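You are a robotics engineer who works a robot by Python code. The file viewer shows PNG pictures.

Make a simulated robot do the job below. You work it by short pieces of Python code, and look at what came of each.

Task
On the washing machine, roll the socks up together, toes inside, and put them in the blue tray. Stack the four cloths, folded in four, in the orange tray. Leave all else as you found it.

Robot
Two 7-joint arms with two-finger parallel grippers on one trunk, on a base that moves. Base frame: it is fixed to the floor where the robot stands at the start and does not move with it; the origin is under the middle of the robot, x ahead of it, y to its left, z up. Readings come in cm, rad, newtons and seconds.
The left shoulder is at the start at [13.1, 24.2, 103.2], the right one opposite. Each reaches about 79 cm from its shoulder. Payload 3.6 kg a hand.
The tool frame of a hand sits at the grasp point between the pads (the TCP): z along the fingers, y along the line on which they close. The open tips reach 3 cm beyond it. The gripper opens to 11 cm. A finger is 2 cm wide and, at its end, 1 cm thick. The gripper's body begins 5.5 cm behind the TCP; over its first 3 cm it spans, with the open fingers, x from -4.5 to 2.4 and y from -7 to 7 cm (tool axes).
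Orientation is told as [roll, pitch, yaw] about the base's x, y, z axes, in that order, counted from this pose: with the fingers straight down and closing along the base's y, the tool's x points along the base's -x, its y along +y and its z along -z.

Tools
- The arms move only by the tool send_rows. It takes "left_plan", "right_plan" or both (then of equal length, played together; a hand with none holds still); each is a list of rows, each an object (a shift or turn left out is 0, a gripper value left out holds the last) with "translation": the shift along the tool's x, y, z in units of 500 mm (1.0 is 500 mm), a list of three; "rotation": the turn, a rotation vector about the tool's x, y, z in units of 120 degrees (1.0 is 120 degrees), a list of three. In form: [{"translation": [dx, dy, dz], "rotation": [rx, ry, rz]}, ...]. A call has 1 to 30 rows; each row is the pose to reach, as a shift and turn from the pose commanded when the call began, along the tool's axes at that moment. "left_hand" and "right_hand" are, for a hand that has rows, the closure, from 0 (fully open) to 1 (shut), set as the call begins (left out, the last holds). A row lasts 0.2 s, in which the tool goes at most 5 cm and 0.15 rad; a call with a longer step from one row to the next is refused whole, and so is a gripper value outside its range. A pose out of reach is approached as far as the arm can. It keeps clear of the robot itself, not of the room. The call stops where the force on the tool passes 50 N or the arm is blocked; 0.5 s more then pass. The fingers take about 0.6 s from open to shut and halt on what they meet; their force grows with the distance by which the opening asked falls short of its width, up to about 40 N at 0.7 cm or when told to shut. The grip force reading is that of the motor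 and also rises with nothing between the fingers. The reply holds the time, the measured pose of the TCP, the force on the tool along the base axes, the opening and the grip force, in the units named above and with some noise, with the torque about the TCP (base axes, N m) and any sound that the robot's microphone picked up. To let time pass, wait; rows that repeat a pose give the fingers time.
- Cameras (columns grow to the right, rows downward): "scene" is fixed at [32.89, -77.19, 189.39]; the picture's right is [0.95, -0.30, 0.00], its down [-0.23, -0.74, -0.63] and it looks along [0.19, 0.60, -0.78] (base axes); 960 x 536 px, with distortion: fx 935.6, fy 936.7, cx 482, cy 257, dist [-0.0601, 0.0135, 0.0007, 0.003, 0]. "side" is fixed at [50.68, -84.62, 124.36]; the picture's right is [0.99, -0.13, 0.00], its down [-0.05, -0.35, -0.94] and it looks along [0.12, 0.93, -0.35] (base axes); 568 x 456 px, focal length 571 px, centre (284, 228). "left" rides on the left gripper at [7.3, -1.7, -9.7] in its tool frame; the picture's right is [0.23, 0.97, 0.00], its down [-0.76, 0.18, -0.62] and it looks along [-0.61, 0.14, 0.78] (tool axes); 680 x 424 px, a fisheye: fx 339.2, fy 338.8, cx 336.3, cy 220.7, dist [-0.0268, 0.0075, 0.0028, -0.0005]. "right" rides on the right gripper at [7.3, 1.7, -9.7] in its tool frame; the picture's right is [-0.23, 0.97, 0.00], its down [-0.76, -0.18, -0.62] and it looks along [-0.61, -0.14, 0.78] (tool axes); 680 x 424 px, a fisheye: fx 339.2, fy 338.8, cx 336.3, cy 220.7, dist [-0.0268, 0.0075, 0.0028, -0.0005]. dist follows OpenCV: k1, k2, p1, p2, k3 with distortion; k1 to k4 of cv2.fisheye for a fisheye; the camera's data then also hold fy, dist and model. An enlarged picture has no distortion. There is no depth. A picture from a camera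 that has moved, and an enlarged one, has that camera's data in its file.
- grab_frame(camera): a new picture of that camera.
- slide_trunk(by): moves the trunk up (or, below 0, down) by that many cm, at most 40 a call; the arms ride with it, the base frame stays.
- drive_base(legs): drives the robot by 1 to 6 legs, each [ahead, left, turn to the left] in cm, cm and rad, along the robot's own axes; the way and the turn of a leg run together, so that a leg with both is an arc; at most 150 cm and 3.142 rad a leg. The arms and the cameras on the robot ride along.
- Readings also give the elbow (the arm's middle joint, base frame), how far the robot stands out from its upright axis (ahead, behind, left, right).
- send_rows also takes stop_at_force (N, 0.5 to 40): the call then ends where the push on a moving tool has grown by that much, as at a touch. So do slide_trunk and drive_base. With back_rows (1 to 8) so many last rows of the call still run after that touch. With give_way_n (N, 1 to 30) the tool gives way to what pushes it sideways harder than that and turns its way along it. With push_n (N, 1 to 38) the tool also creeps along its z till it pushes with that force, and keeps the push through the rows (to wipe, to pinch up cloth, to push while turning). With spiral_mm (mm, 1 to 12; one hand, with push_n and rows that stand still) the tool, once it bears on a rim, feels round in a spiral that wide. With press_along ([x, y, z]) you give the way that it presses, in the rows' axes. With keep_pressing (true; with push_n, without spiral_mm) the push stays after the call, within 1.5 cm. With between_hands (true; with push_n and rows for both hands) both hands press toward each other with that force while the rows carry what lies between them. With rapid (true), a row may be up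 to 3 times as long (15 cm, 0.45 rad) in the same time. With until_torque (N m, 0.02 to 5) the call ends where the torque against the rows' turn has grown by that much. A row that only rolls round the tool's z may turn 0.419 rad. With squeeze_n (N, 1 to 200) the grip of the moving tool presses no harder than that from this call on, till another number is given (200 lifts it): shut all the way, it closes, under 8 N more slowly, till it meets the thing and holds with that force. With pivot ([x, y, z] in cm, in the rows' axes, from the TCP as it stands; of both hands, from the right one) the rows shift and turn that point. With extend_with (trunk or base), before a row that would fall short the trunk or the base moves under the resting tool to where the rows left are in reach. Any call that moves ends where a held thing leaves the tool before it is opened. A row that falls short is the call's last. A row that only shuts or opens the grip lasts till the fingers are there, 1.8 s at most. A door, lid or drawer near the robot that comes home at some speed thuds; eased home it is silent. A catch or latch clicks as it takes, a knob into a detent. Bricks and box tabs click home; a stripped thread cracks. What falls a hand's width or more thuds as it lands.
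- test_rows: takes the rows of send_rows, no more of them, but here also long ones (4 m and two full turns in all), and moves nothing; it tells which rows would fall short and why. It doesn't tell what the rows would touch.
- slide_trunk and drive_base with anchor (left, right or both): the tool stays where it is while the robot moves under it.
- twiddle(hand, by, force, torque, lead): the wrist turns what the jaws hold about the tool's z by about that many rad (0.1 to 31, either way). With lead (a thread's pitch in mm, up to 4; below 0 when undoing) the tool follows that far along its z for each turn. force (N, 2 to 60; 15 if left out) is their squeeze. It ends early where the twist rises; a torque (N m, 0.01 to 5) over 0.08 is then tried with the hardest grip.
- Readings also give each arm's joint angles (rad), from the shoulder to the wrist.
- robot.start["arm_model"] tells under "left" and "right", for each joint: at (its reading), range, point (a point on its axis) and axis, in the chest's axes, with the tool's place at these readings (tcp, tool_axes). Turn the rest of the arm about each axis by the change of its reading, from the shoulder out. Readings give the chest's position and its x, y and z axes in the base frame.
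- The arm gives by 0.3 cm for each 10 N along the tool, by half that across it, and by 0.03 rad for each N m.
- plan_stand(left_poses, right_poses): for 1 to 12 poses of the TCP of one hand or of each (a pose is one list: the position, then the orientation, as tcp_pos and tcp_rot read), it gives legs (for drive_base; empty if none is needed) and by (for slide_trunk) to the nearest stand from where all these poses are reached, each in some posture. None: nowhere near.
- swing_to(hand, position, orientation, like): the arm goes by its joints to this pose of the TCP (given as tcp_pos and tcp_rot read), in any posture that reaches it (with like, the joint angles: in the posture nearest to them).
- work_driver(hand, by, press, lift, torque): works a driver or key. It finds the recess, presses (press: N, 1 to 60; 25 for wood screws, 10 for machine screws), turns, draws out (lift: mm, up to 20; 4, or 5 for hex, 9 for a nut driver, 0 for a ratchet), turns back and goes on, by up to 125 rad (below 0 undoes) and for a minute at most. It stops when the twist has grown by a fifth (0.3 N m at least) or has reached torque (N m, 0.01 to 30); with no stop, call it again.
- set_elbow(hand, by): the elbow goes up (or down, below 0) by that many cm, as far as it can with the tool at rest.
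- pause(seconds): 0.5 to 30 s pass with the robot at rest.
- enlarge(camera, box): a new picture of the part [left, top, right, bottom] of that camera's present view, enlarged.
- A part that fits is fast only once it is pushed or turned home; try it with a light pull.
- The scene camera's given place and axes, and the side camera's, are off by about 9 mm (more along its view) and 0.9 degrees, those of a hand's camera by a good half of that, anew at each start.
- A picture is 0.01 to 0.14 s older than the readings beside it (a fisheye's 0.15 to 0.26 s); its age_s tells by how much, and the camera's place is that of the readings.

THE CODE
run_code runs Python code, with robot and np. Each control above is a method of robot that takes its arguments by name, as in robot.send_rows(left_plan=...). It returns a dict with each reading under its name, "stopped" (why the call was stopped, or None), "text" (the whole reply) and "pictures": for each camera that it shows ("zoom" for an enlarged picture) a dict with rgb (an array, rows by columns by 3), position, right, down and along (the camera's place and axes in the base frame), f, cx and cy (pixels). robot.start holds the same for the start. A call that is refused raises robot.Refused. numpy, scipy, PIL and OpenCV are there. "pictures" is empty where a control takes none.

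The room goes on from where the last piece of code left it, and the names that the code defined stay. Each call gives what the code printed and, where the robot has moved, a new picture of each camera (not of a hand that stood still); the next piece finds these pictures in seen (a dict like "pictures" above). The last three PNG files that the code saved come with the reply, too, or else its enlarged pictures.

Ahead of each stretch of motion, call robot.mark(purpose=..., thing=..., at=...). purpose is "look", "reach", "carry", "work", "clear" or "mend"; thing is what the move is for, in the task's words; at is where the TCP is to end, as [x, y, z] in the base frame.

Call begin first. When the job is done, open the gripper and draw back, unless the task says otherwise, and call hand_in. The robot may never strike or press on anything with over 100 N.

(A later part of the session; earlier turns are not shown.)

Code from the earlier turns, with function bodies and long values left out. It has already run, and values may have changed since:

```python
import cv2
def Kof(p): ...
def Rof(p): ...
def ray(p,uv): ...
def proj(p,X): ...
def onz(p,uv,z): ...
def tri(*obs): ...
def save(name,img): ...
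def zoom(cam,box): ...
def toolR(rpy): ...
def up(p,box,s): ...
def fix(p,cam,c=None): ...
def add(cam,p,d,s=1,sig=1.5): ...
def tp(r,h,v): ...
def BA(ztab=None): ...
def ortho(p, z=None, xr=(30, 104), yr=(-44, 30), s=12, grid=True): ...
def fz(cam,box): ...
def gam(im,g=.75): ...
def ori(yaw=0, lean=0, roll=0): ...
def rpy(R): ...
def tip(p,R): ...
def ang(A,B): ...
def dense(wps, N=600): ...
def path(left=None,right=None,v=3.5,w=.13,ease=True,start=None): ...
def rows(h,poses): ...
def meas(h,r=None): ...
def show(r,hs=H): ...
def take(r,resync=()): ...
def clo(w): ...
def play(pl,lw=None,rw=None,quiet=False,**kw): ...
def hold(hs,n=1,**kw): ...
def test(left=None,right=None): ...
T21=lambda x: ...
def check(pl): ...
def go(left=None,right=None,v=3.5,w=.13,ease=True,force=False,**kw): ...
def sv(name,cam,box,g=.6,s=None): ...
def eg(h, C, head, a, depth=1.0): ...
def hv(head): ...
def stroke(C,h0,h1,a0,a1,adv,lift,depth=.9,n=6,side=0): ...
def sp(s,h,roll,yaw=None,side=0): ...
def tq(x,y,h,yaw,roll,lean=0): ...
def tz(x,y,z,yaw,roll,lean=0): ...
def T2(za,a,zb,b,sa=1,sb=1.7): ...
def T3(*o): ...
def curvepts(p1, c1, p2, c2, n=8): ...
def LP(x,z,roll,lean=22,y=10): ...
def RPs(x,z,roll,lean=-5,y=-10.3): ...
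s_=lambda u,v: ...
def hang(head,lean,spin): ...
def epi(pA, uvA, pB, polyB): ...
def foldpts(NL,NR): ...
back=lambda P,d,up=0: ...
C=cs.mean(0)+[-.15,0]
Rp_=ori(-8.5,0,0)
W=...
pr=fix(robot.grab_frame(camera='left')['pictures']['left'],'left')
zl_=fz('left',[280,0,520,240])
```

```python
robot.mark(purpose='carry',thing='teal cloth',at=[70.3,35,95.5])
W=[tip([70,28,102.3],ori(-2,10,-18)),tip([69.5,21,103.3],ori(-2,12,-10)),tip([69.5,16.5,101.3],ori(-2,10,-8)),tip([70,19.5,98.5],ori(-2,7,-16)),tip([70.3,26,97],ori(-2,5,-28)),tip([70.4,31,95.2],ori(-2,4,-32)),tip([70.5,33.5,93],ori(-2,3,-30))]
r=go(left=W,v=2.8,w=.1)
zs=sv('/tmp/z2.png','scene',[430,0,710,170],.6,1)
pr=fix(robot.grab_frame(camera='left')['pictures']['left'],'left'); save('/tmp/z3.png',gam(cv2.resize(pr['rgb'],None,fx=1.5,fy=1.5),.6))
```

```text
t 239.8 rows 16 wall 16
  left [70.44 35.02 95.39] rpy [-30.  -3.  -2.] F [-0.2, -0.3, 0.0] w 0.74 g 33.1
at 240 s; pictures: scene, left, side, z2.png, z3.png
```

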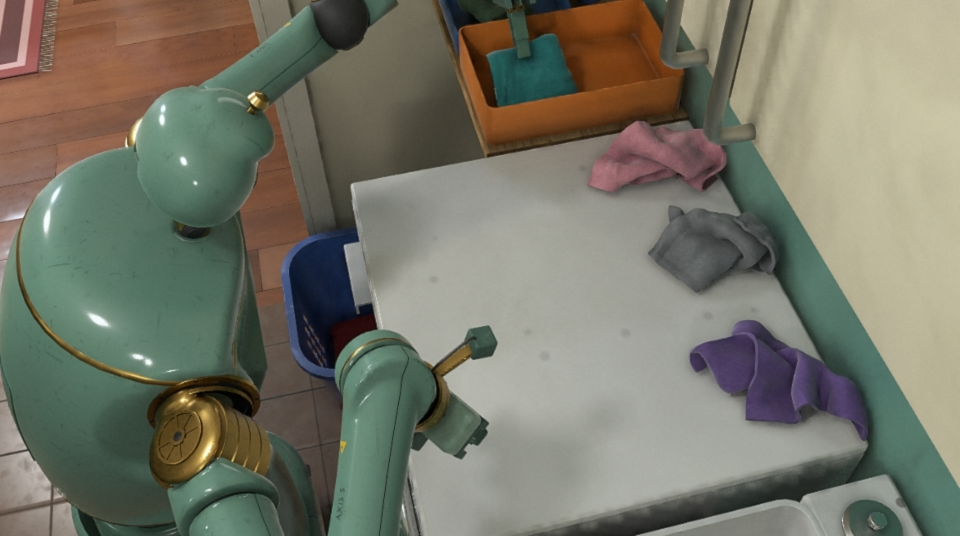

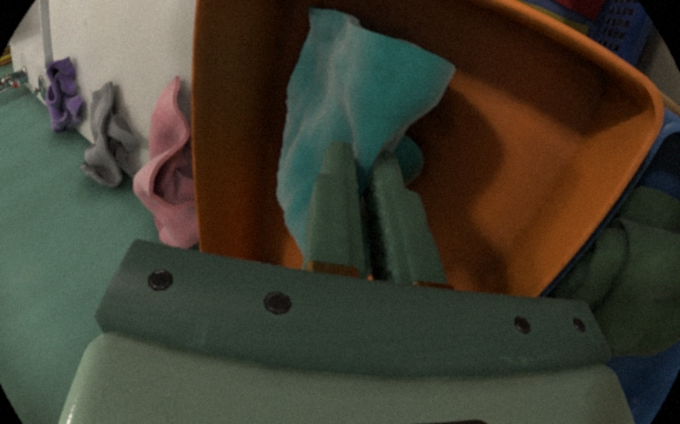

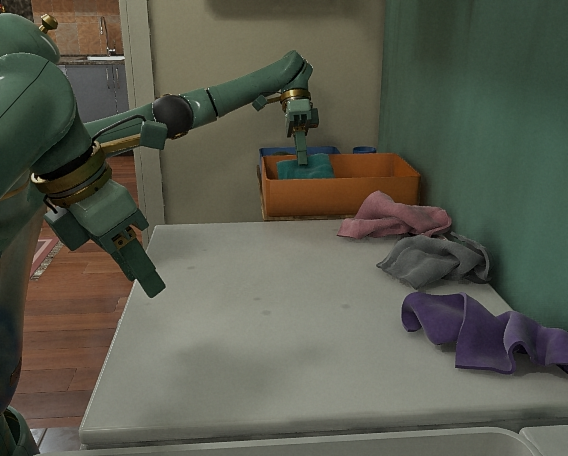

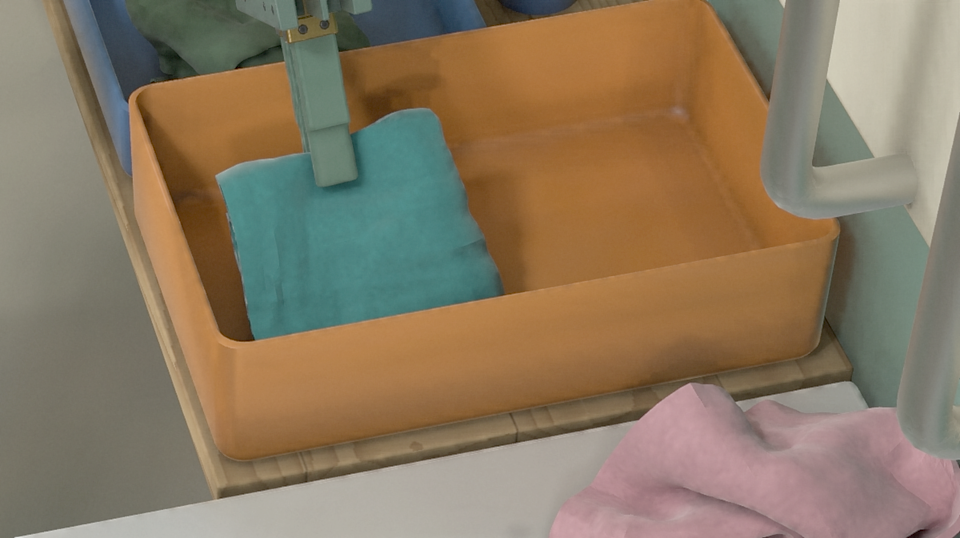

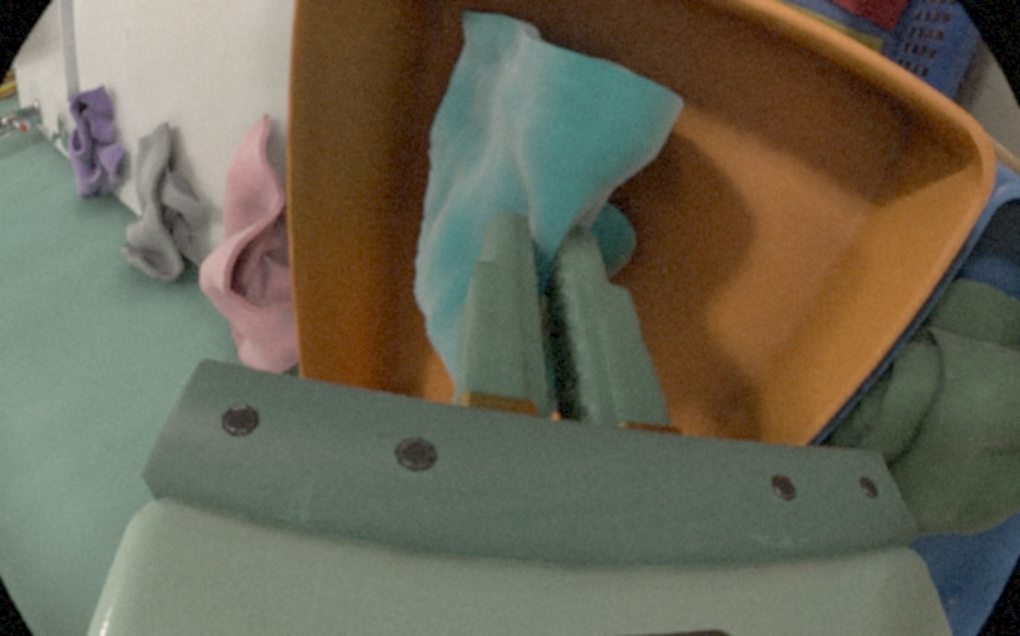

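```python
robot.mark(purpose='carry',thing='teal cloth',at=[70.5,38,90.3])
W=[tip([70.5,35.9,90.8],ori(-2,2,-27)),tip([70.5,37.2,87.6],ori(-2,0,-17))]
r=go(left=W,v=2,w=.1)
zs=sv('/tmp/z2.png','scene',[430,0,710,170],.6,1)
pr=fix(robot.grab_frame(camera='left')['pictures']['left'],'left'); save('/tmp/z3.png',gam(cv2.resize(pr['rgb'],None,fx=1.5,fy=1.5),.6))
```

```text
t 241.4 rows 5 wall 7
  left [70.63 38.08 90.27] rpy [-17.   0.  -2.] F [0.1, 0.1, 1.1] w 0.74 g 32.3
at 241 s; pictures: scene, left, side, z2.png, z3.png
```

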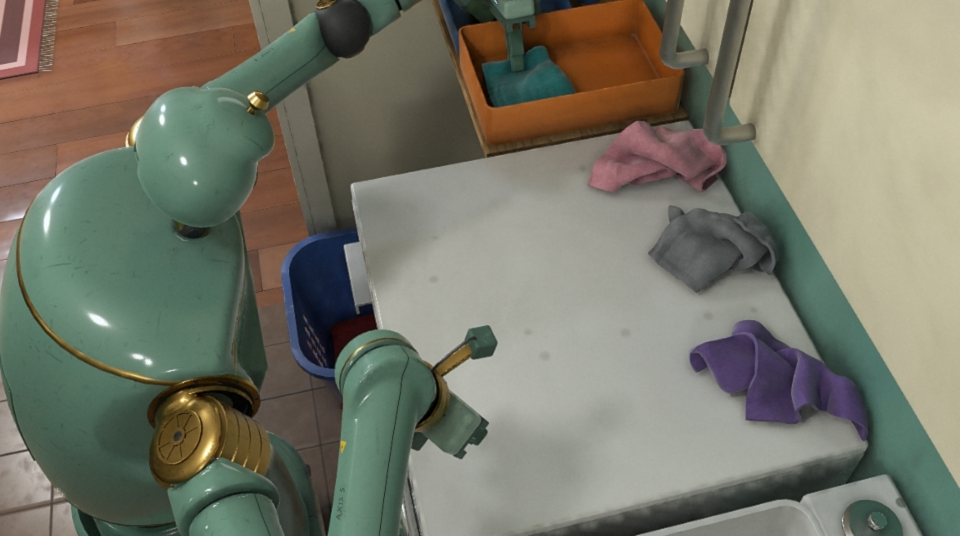

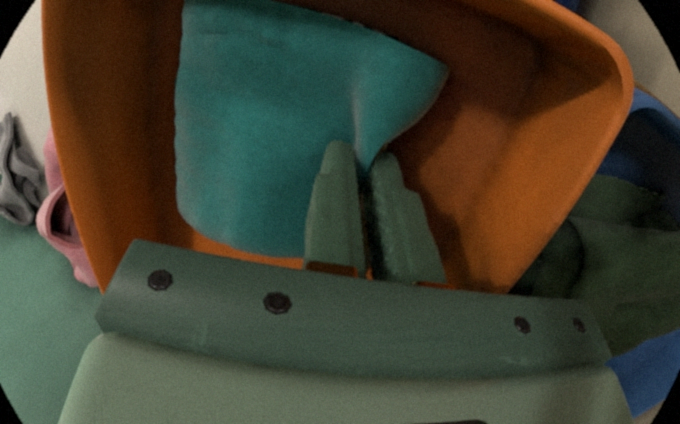

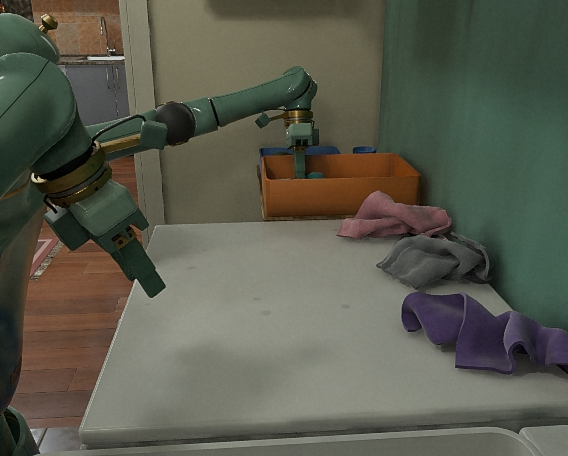

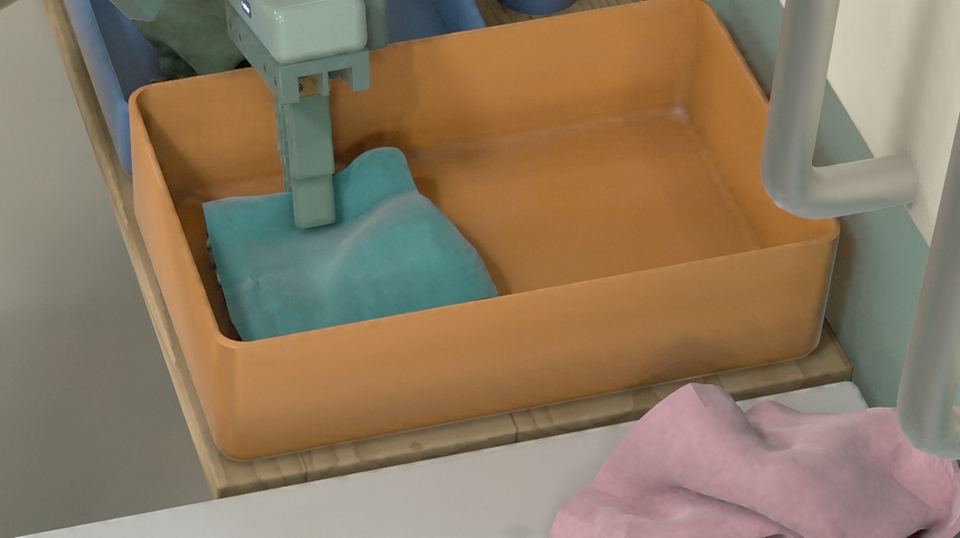

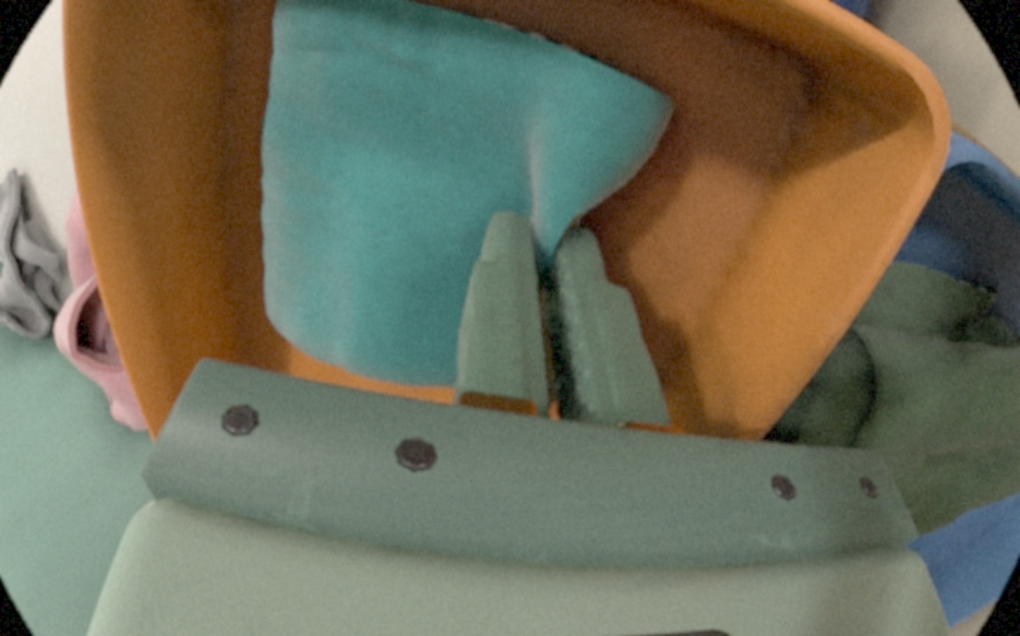

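```python
robot.mark(purpose='clear',thing='teal cloth',at=[69,34,101])
r=play({'left':[tip([70.5,37.5,87.9],ori(-2,0,-12)),tip([70.5,37.6,88.2],ori(-2,0,-10))]},lw=3.2,squeeze_n=200)
r=go(left=[tip([70.5,38,92],ori(-2,2,-8)),tip([70.5,35,97.5],ori(-2,7,-4))],v=3,lw=3.2)
zs=sv('/tmp/z2.png','scene',[430,0,710,170],.6,1)
pr=fix(robot.grab_frame(camera='left')['pictures']['left'],'left'); save('/tmp/z3.png',gam(cv2.resize(pr['rgb'],None,fx=1.5,fy=1.5),.6))
save('/tmp/z1.png',gam(ortho(pr,86,(60,84),(22,45),36),.6))
```

```text
t 242.3 rows 2 wall 3
  left [70.65 38.13 90.96] rpy [-10.   0.  -2.] F [0.3, 0.2, -0.3] w 3.25 g 0.0
t 243.6 rows 5 wall 3
  left [ 70.2   35.23 100.33] rpy [-4. -7. -2.] F [0.3, 0.2, -0.2] w 3.25 g 0.0
at 244 s; pictures: scene, left, side, z2.png, z3.png, z1.png
```

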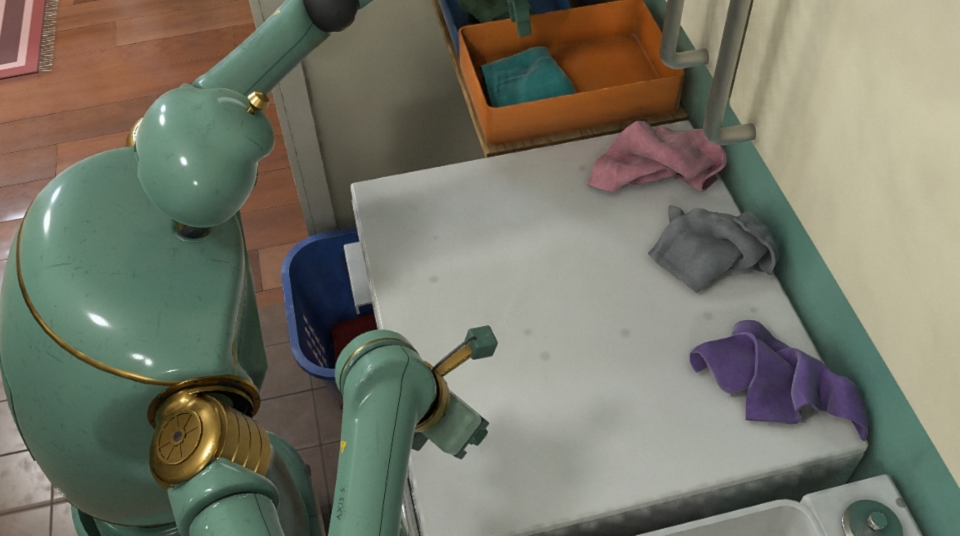

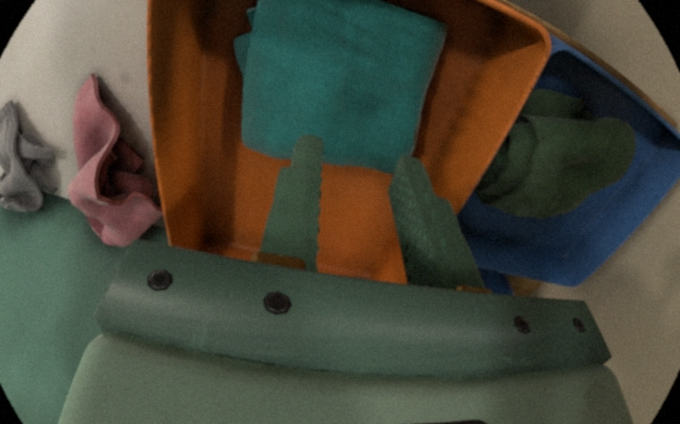

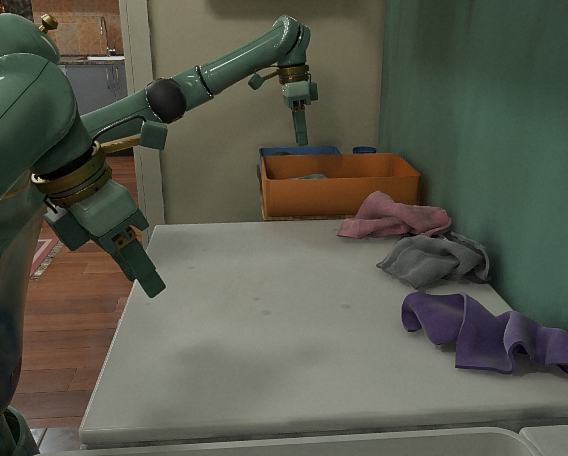

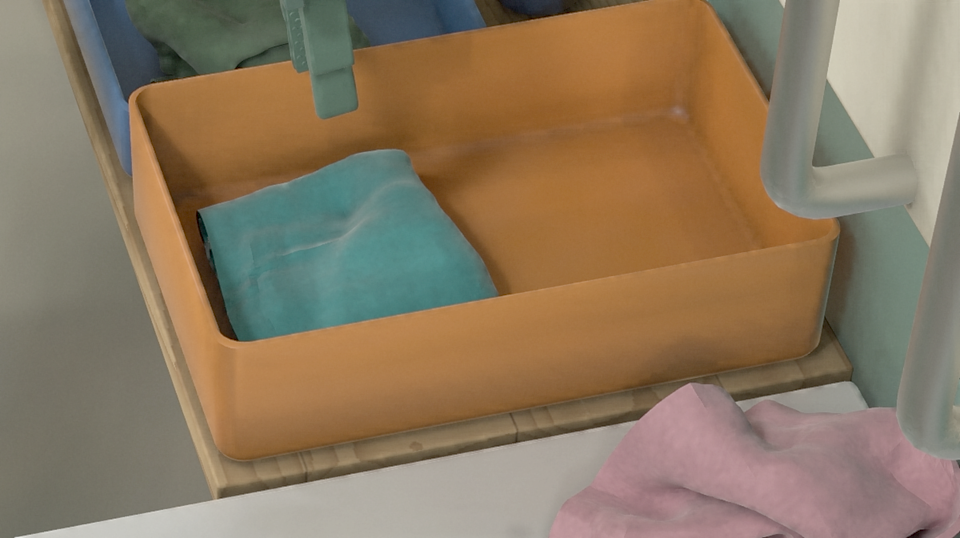

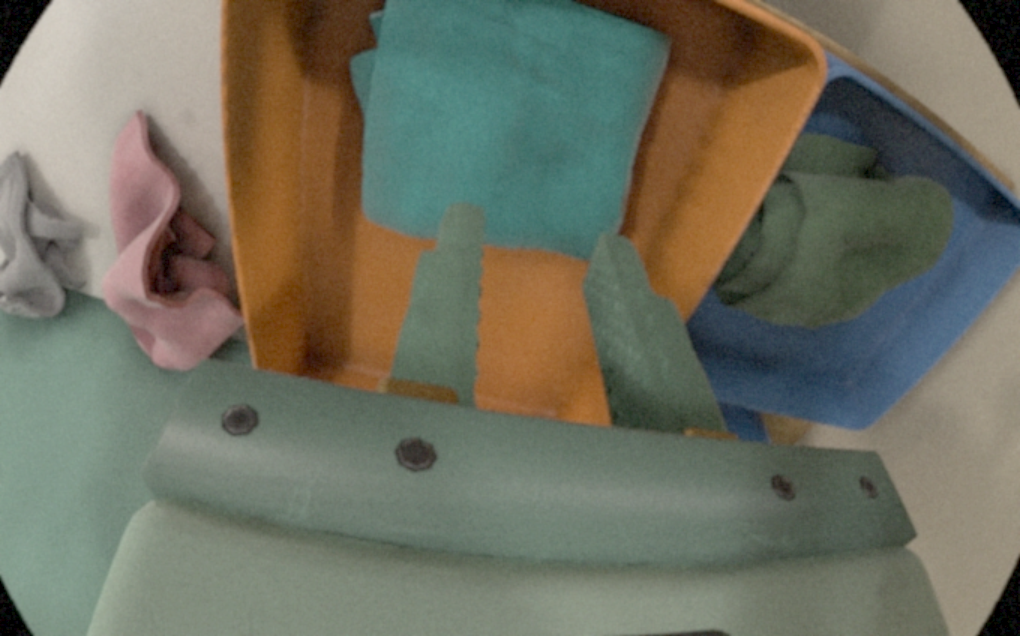

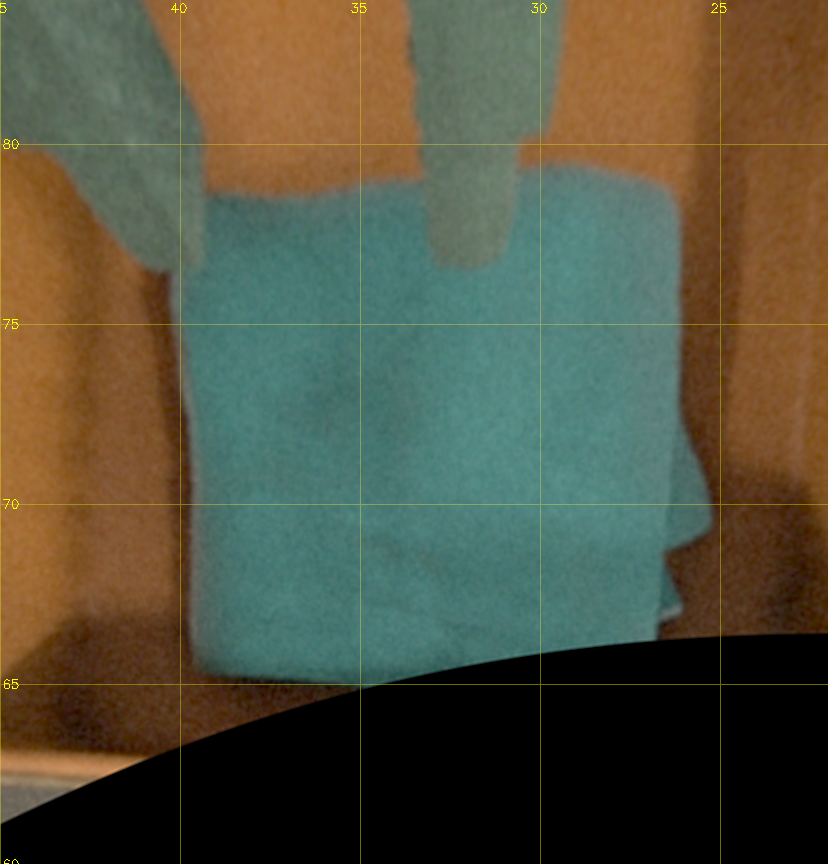

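```python
zl_=fz('left',[210,0,470,190]); save('/tmp/z3.png',gam(cv2.resize(zl_['rgb'],None,fx=1.5,fy=1.5),.55))
zd=sv('/tmp/z1.png','side',[255,140,350,216],.6,1.6)
zs2=sv('/tmp/z2.png','scene',[460,30,600,120],.55,1)
print('near-left top',tri((zs,(199,211)),(pr,(668/1.5,38/1.5))))
print('far-left top',tri((zs,(403,152)),(pr,(612/1.5,252/1.5))))
```

```text
near-left top (array([64.84, 39.28, 87.15]), array([0.45, 0.45]))
far-left top (array([75.97, 39.7 , 88.1 ]), array([0.27, 0.27]))
at 244 s; pictures: z3.png, z1.png, z2.png
```

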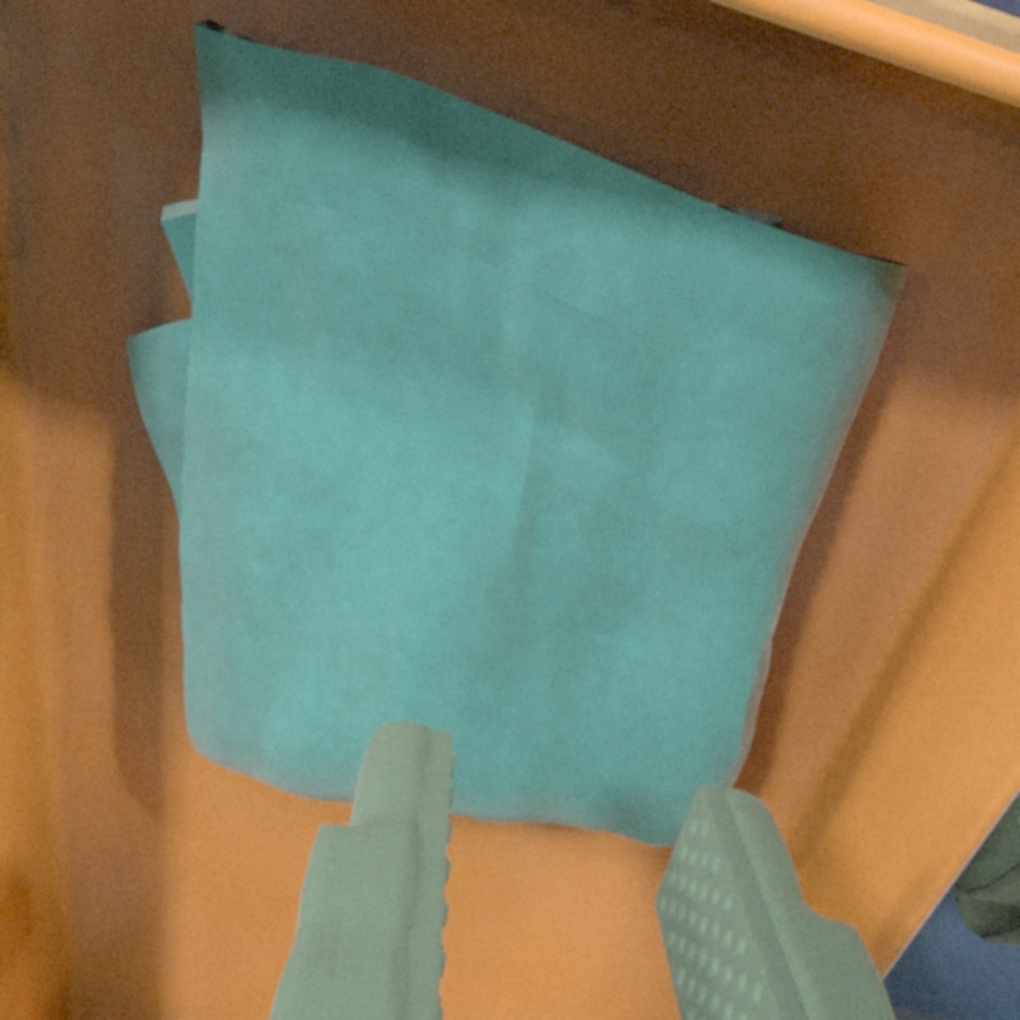

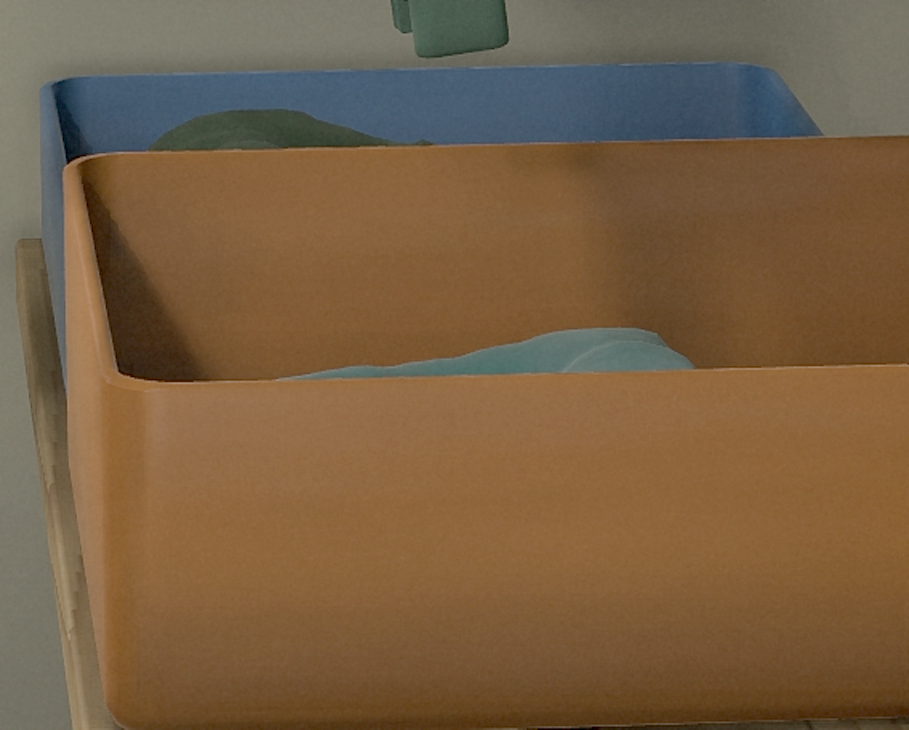

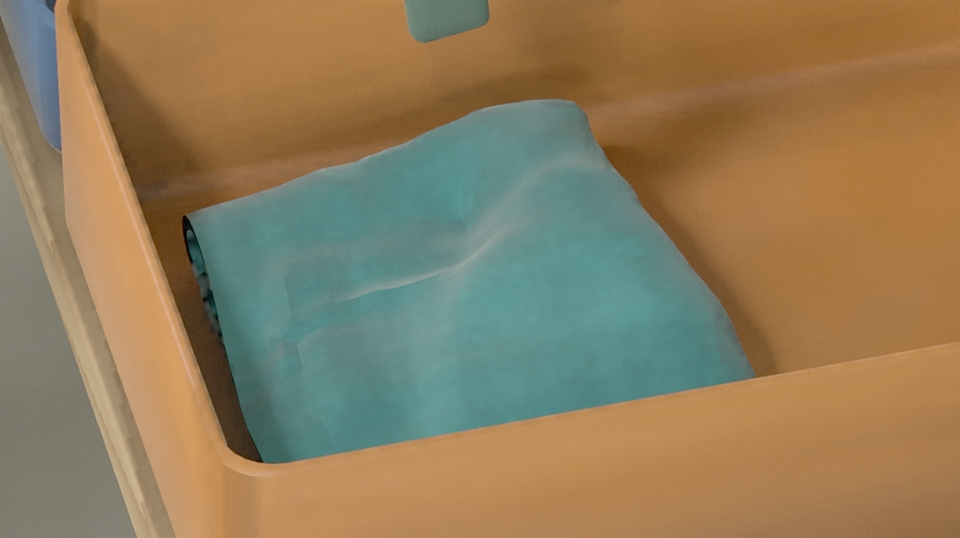

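```python
zA=zl_
robot.mark(purpose='clear',thing='teal cloth',at=[67.8,28,100])
r=go(left=[tip([68,28,97],ori(-2,3,0))],v=3)
zB=fz('left',[270,0,530,190]); save('/tmp/z3.png',gam(cv2.resize(zB['rgb'],None,fx=1.5,fy=1.5),.55))
```

```text
t 244.9 rows 4 wall 1
  left [67.92 28.06 99.81] rpy [ 0. -3. -2.] F [0.0, 0.4, 0.4] w 3.25 g 0.0
at 245 s; pictures: scene, left, side, z3.png
```

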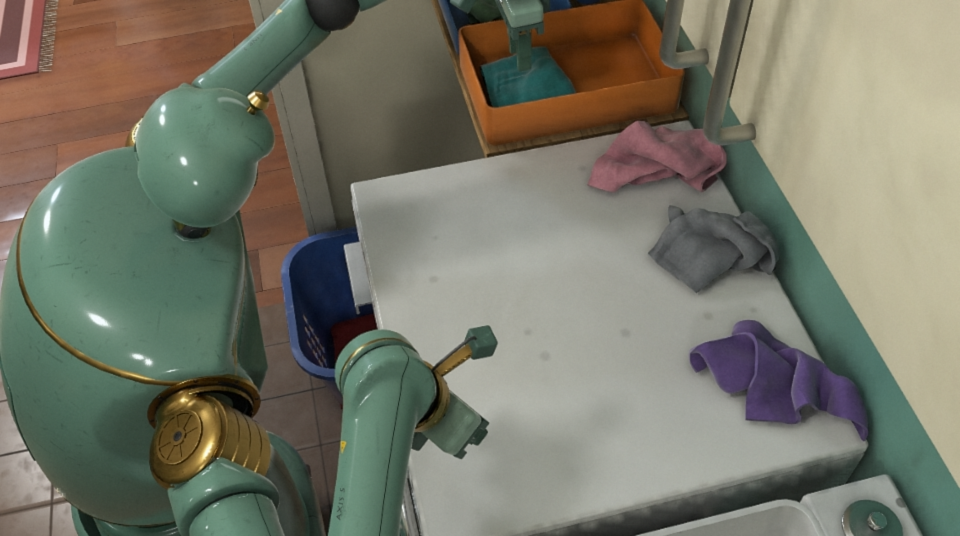

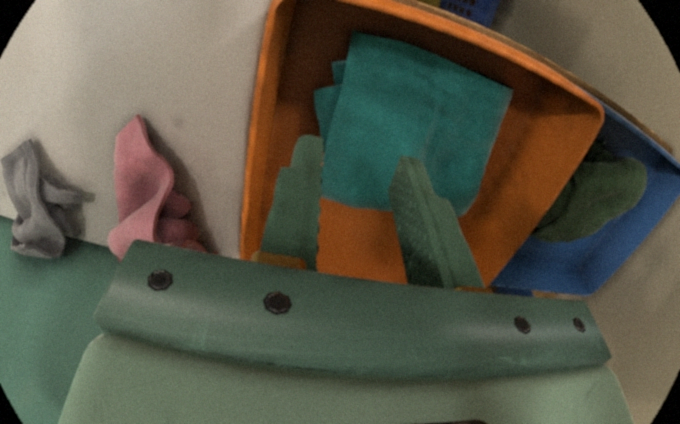

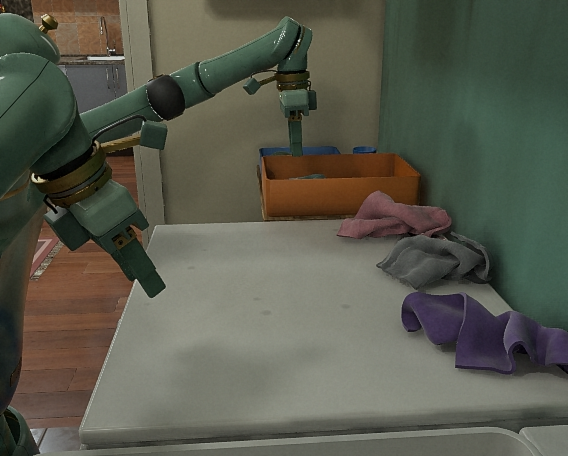

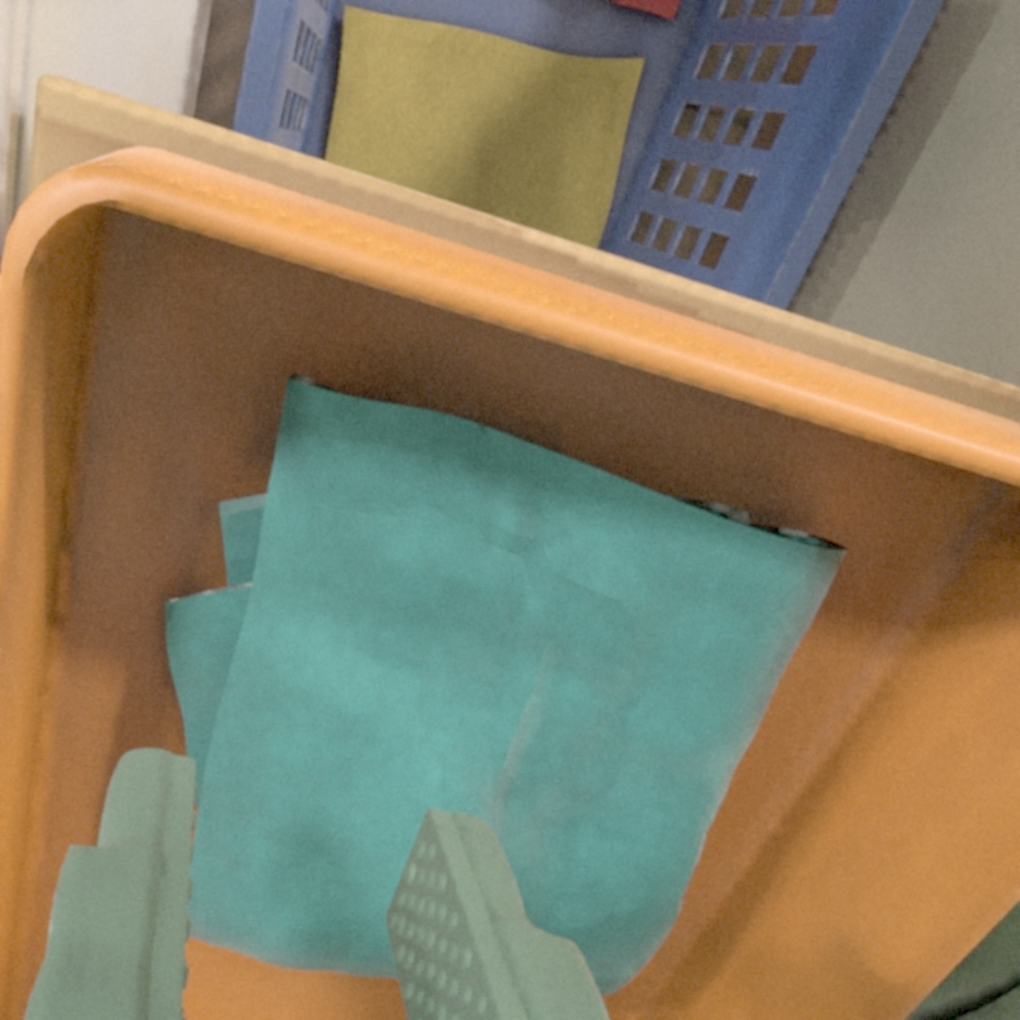

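```python
s=1/1.5
for nm,a_,b_ in [('top corner',(197,25),(290,378)),('second',(162,218),(220,513)),('third',(128,343),(166,605)),('near-left',(907,266),(846,550)),('far-right',(195,752),(186,935))]:
    print(nm,tri((zA,np.array(a_)*s),(zB,np.array(b_)*s)))
```

```text
top corner (array([64.11, 27.37, 87.47]), array([0.16, 0.16]))
second (array([66.84, 26.49, 86.89]), array([0.17, 0.17]))
third (array([69.05, 25.64, 86.63]), array([0.19, 0.19]))
near-left (array([65.01, 39.39, 87.15]), array([0.15, 0.15]))
far-right (array([76.67, 27.37, 88.66]), array([0.21, 0.21]))
at 245 s; pictures: none, as the robot has not moved
```

```python
robot.mark(purpose='mend',thing='teal cloth, take it by the fold',at=[69.5,38.3,89.3])
Rg=ori(-2,0,-6)
r=go(left=[tip([69,34,94.5],ori(-2,1,-3)),tip([69.5,37.9,90.5],Rg),tip([69.5,38,87.0],Rg)],v=3,lw=4.6)
r=play({'left':[tip([69.5,38,86.5],Rg)]*3},push_n=4)
zs=sv('/tmp/z2.png','scene',[450,0,620,120],.6,1)
pr=fix(robot.grab_frame(camera='left')['pictures']['left'],'left'); save('/tmp/z3.png',gam(cv2.resize(pr['rgb'],None,fx=1.5,fy=1.5),.6))
```

```text
t 246.8 rows 7 wall 3
  left [69.59 38.3  89.78] rpy [-6. -0. -2.] F [0.1, 0.6, 0.7] w 4.65 g 0.0
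t 247.8 rows 3 wall 5
  left [69.56 38.33 89.4 ] rpy [-6. -0. -2.] F [0.9, 0.6, 3.4] w 4.65 g 0.0
at 248 s; pictures: scene, left, side, z2.png, z3.png
```

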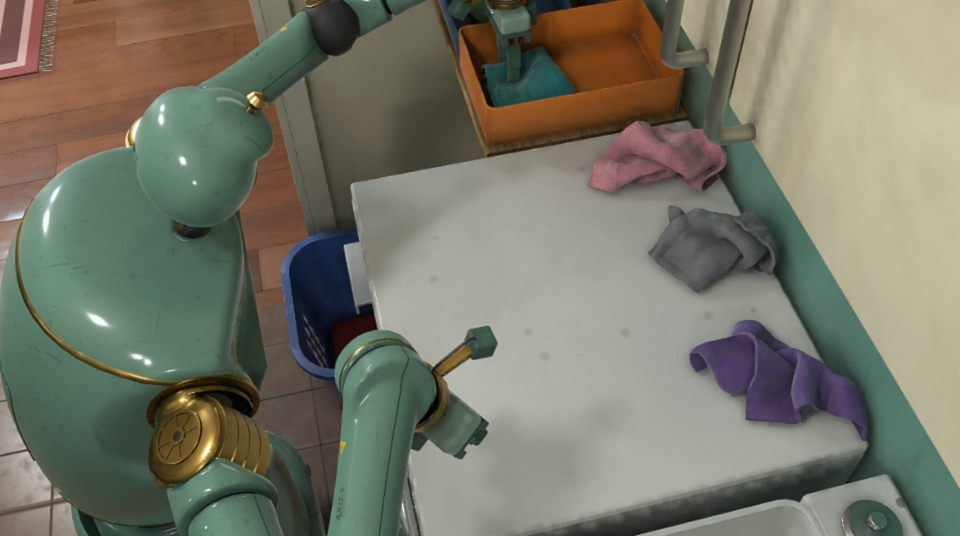

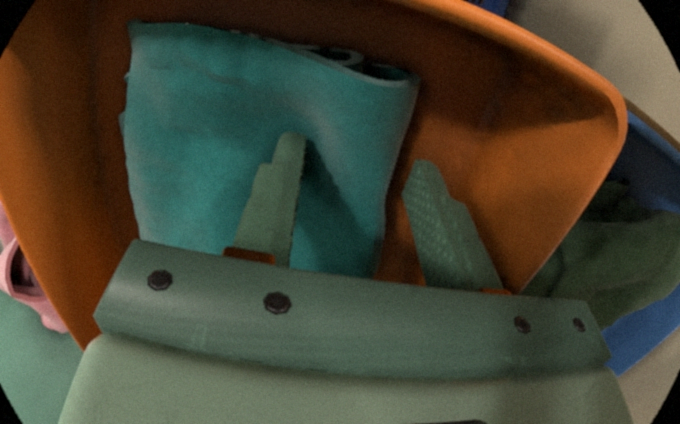

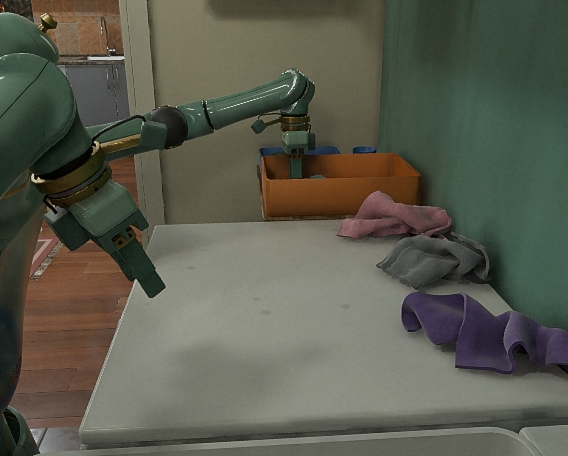

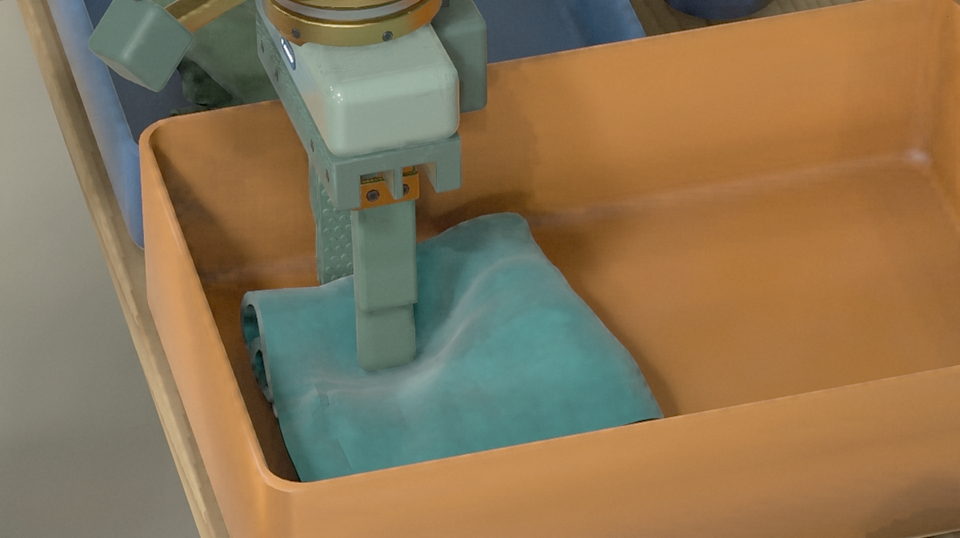

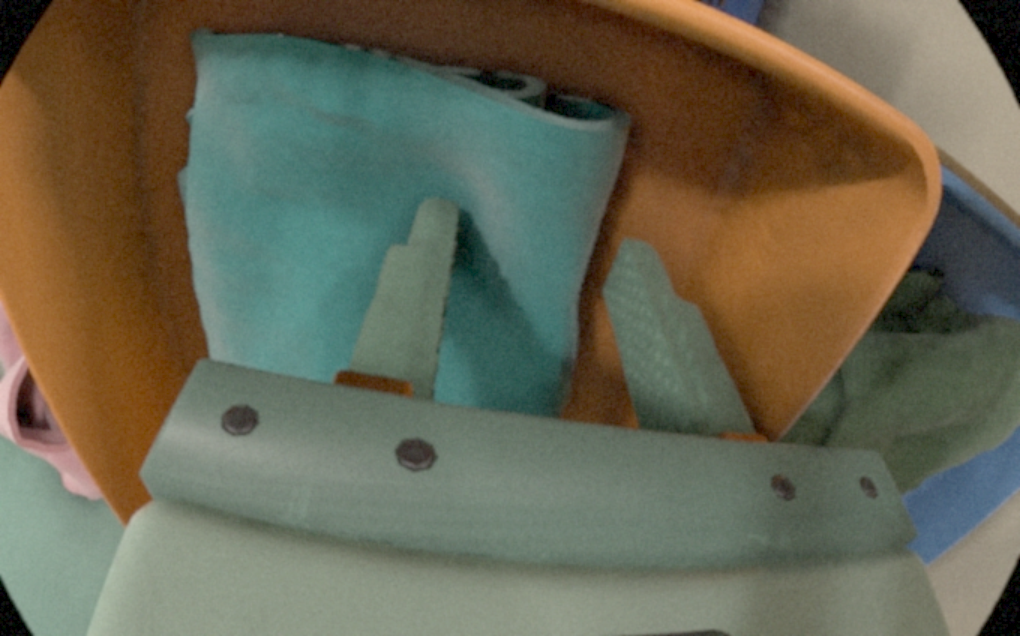

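```python
r=hold(['left'],5,lw=0,push_n=4,squeeze_n=20)
pr=fix(robot.grab_frame(camera='left')['pictures']['left'],'left'); save('/tmp/z1.png',gam(cv2.resize(pr['rgb'],None,fx=1.5,fy=1.5),.6))
robot.mark(purpose='mend',thing='teal cloth, back to the machine',at=[55,7,101])
if r['left_width']>.6:
    W=[tip([69.5,36.5,91],ori(-2,1,-4)),tip([69.5,33.5,98],ori(-2,5,0)),tip([68.5,30,103.8],ori(-2,11,0)),tip([64.5,19.5,104],ori(-2,12,0)),tip([57,9.5,100.5],ori(-2,7,0)),tip([55,7.5,97.3],ori(-2,2,0))]
    r=go(left=W,v=3,w=.1)
zd=sv('/tmp/z3.png','side',[160,130,360,310],.6,1.8)
zs=sv('/tmp/z2.png','scene',[380,100,660,320],.7,1)
```

```text
t 250.3 rows 5 wall 14
  left [69.56 38.32 89.61] rpy [-6. -0. -2.] F [-0.3, -0.3, 4.0] w 1.05 g 18.1
t 254.1 rows 17 wall 18
  left [ 54.79   7.57 100.33] rpy [-0. -2. -2.] F [-0.1, 0.0, -0.2] w 0.9 g 18.8
at 255 s; pictures: scene, left, side, z1.png, z3.png, z2.png
```

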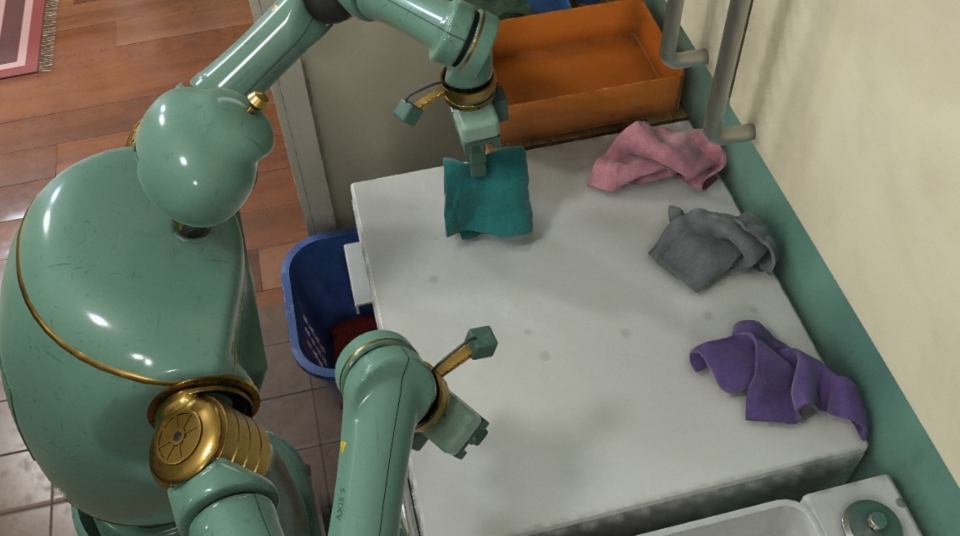

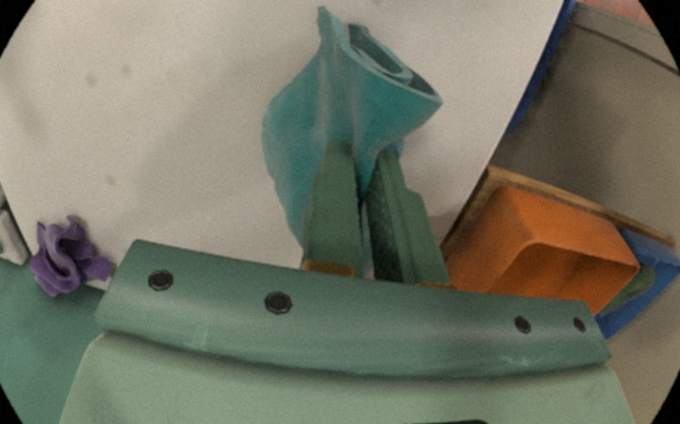

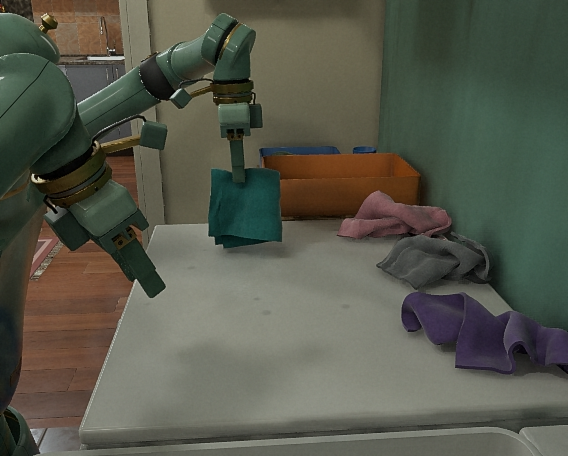

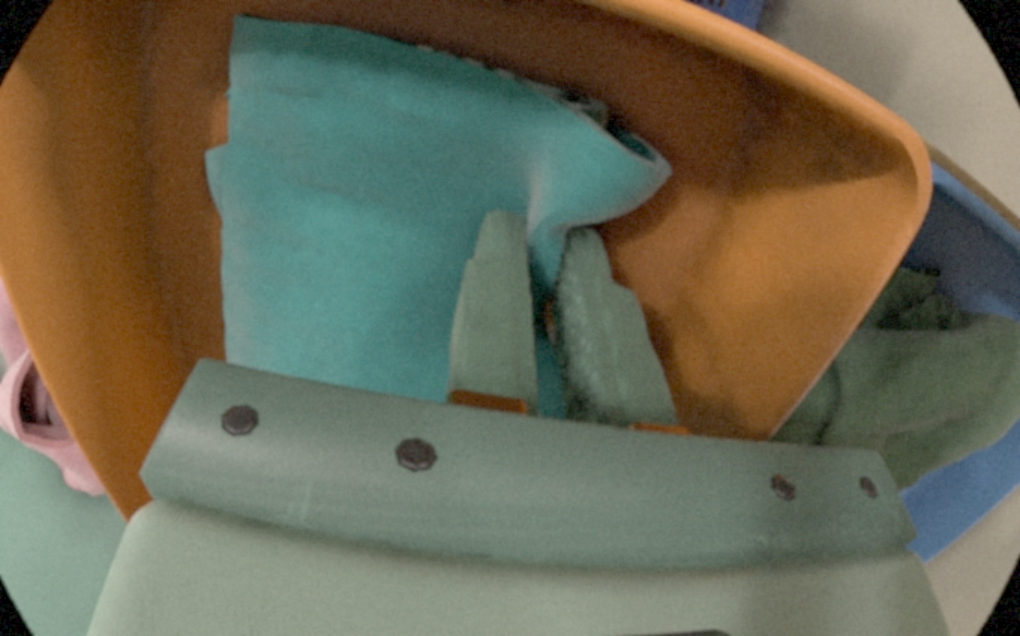

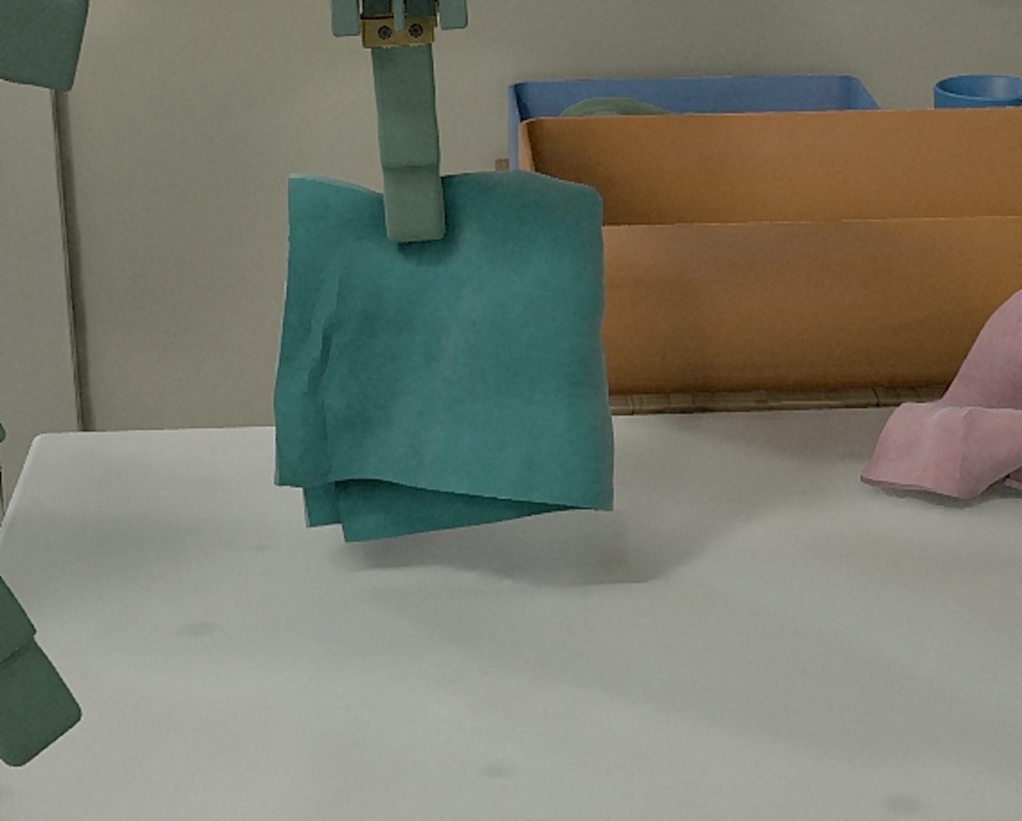

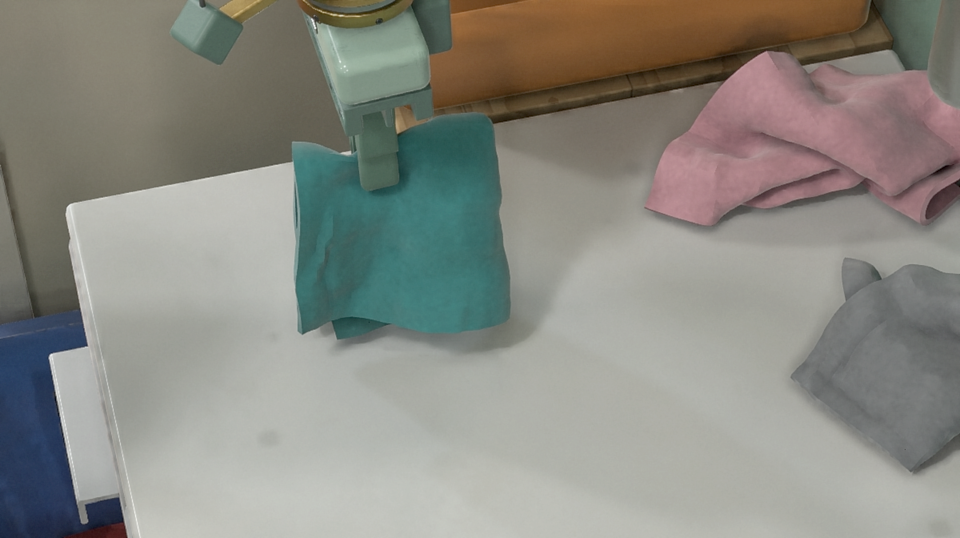

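```python
robot.mark(purpose='mend',thing='teal cloth, lay it at the edge of the machine',at=[51.3,13,90])
W=[tip([52.5,15,97.8],ori(-2,8,0)),tip([51.3,24,97],ori(-2,8,4)),tip([51.3,27.5,93.5],ori(-2,5,10)),tip([51.3,24.5,90.3],ori(-2,2,22)),tip([51.3,19.5,88.8],ori(-2,0,32)),tip([51.3,14.5,87.6],ori(-2,0,38))]
print(check(path(left=W)))
r=go(left=W,v=2.5,w=.1)
zd=sv('/tmp/z3.png','side',[160,150,320,290],.6,1.8)
zs=sv('/tmp/z2.png','scene',[380,110,560,250],.7,1)
pr=fix(robot.grab_frame(camera='left')['pictures']['left'],'left'); save('/tmp/z1.png',gam(cv2.resize(pr['rgb'],None,fx=1.5,fy=1.5),.6))
```

```text
None
t 258.9 rows 17 wall 18
  left [51.14 12.67 89.93] rpy [38. -0. -2.] F [0.2, 0.4, 0.2] w 0.9 g 19.0
at 259 s; pictures: scene, left, side, z3.png, z2.png, z1.png
```

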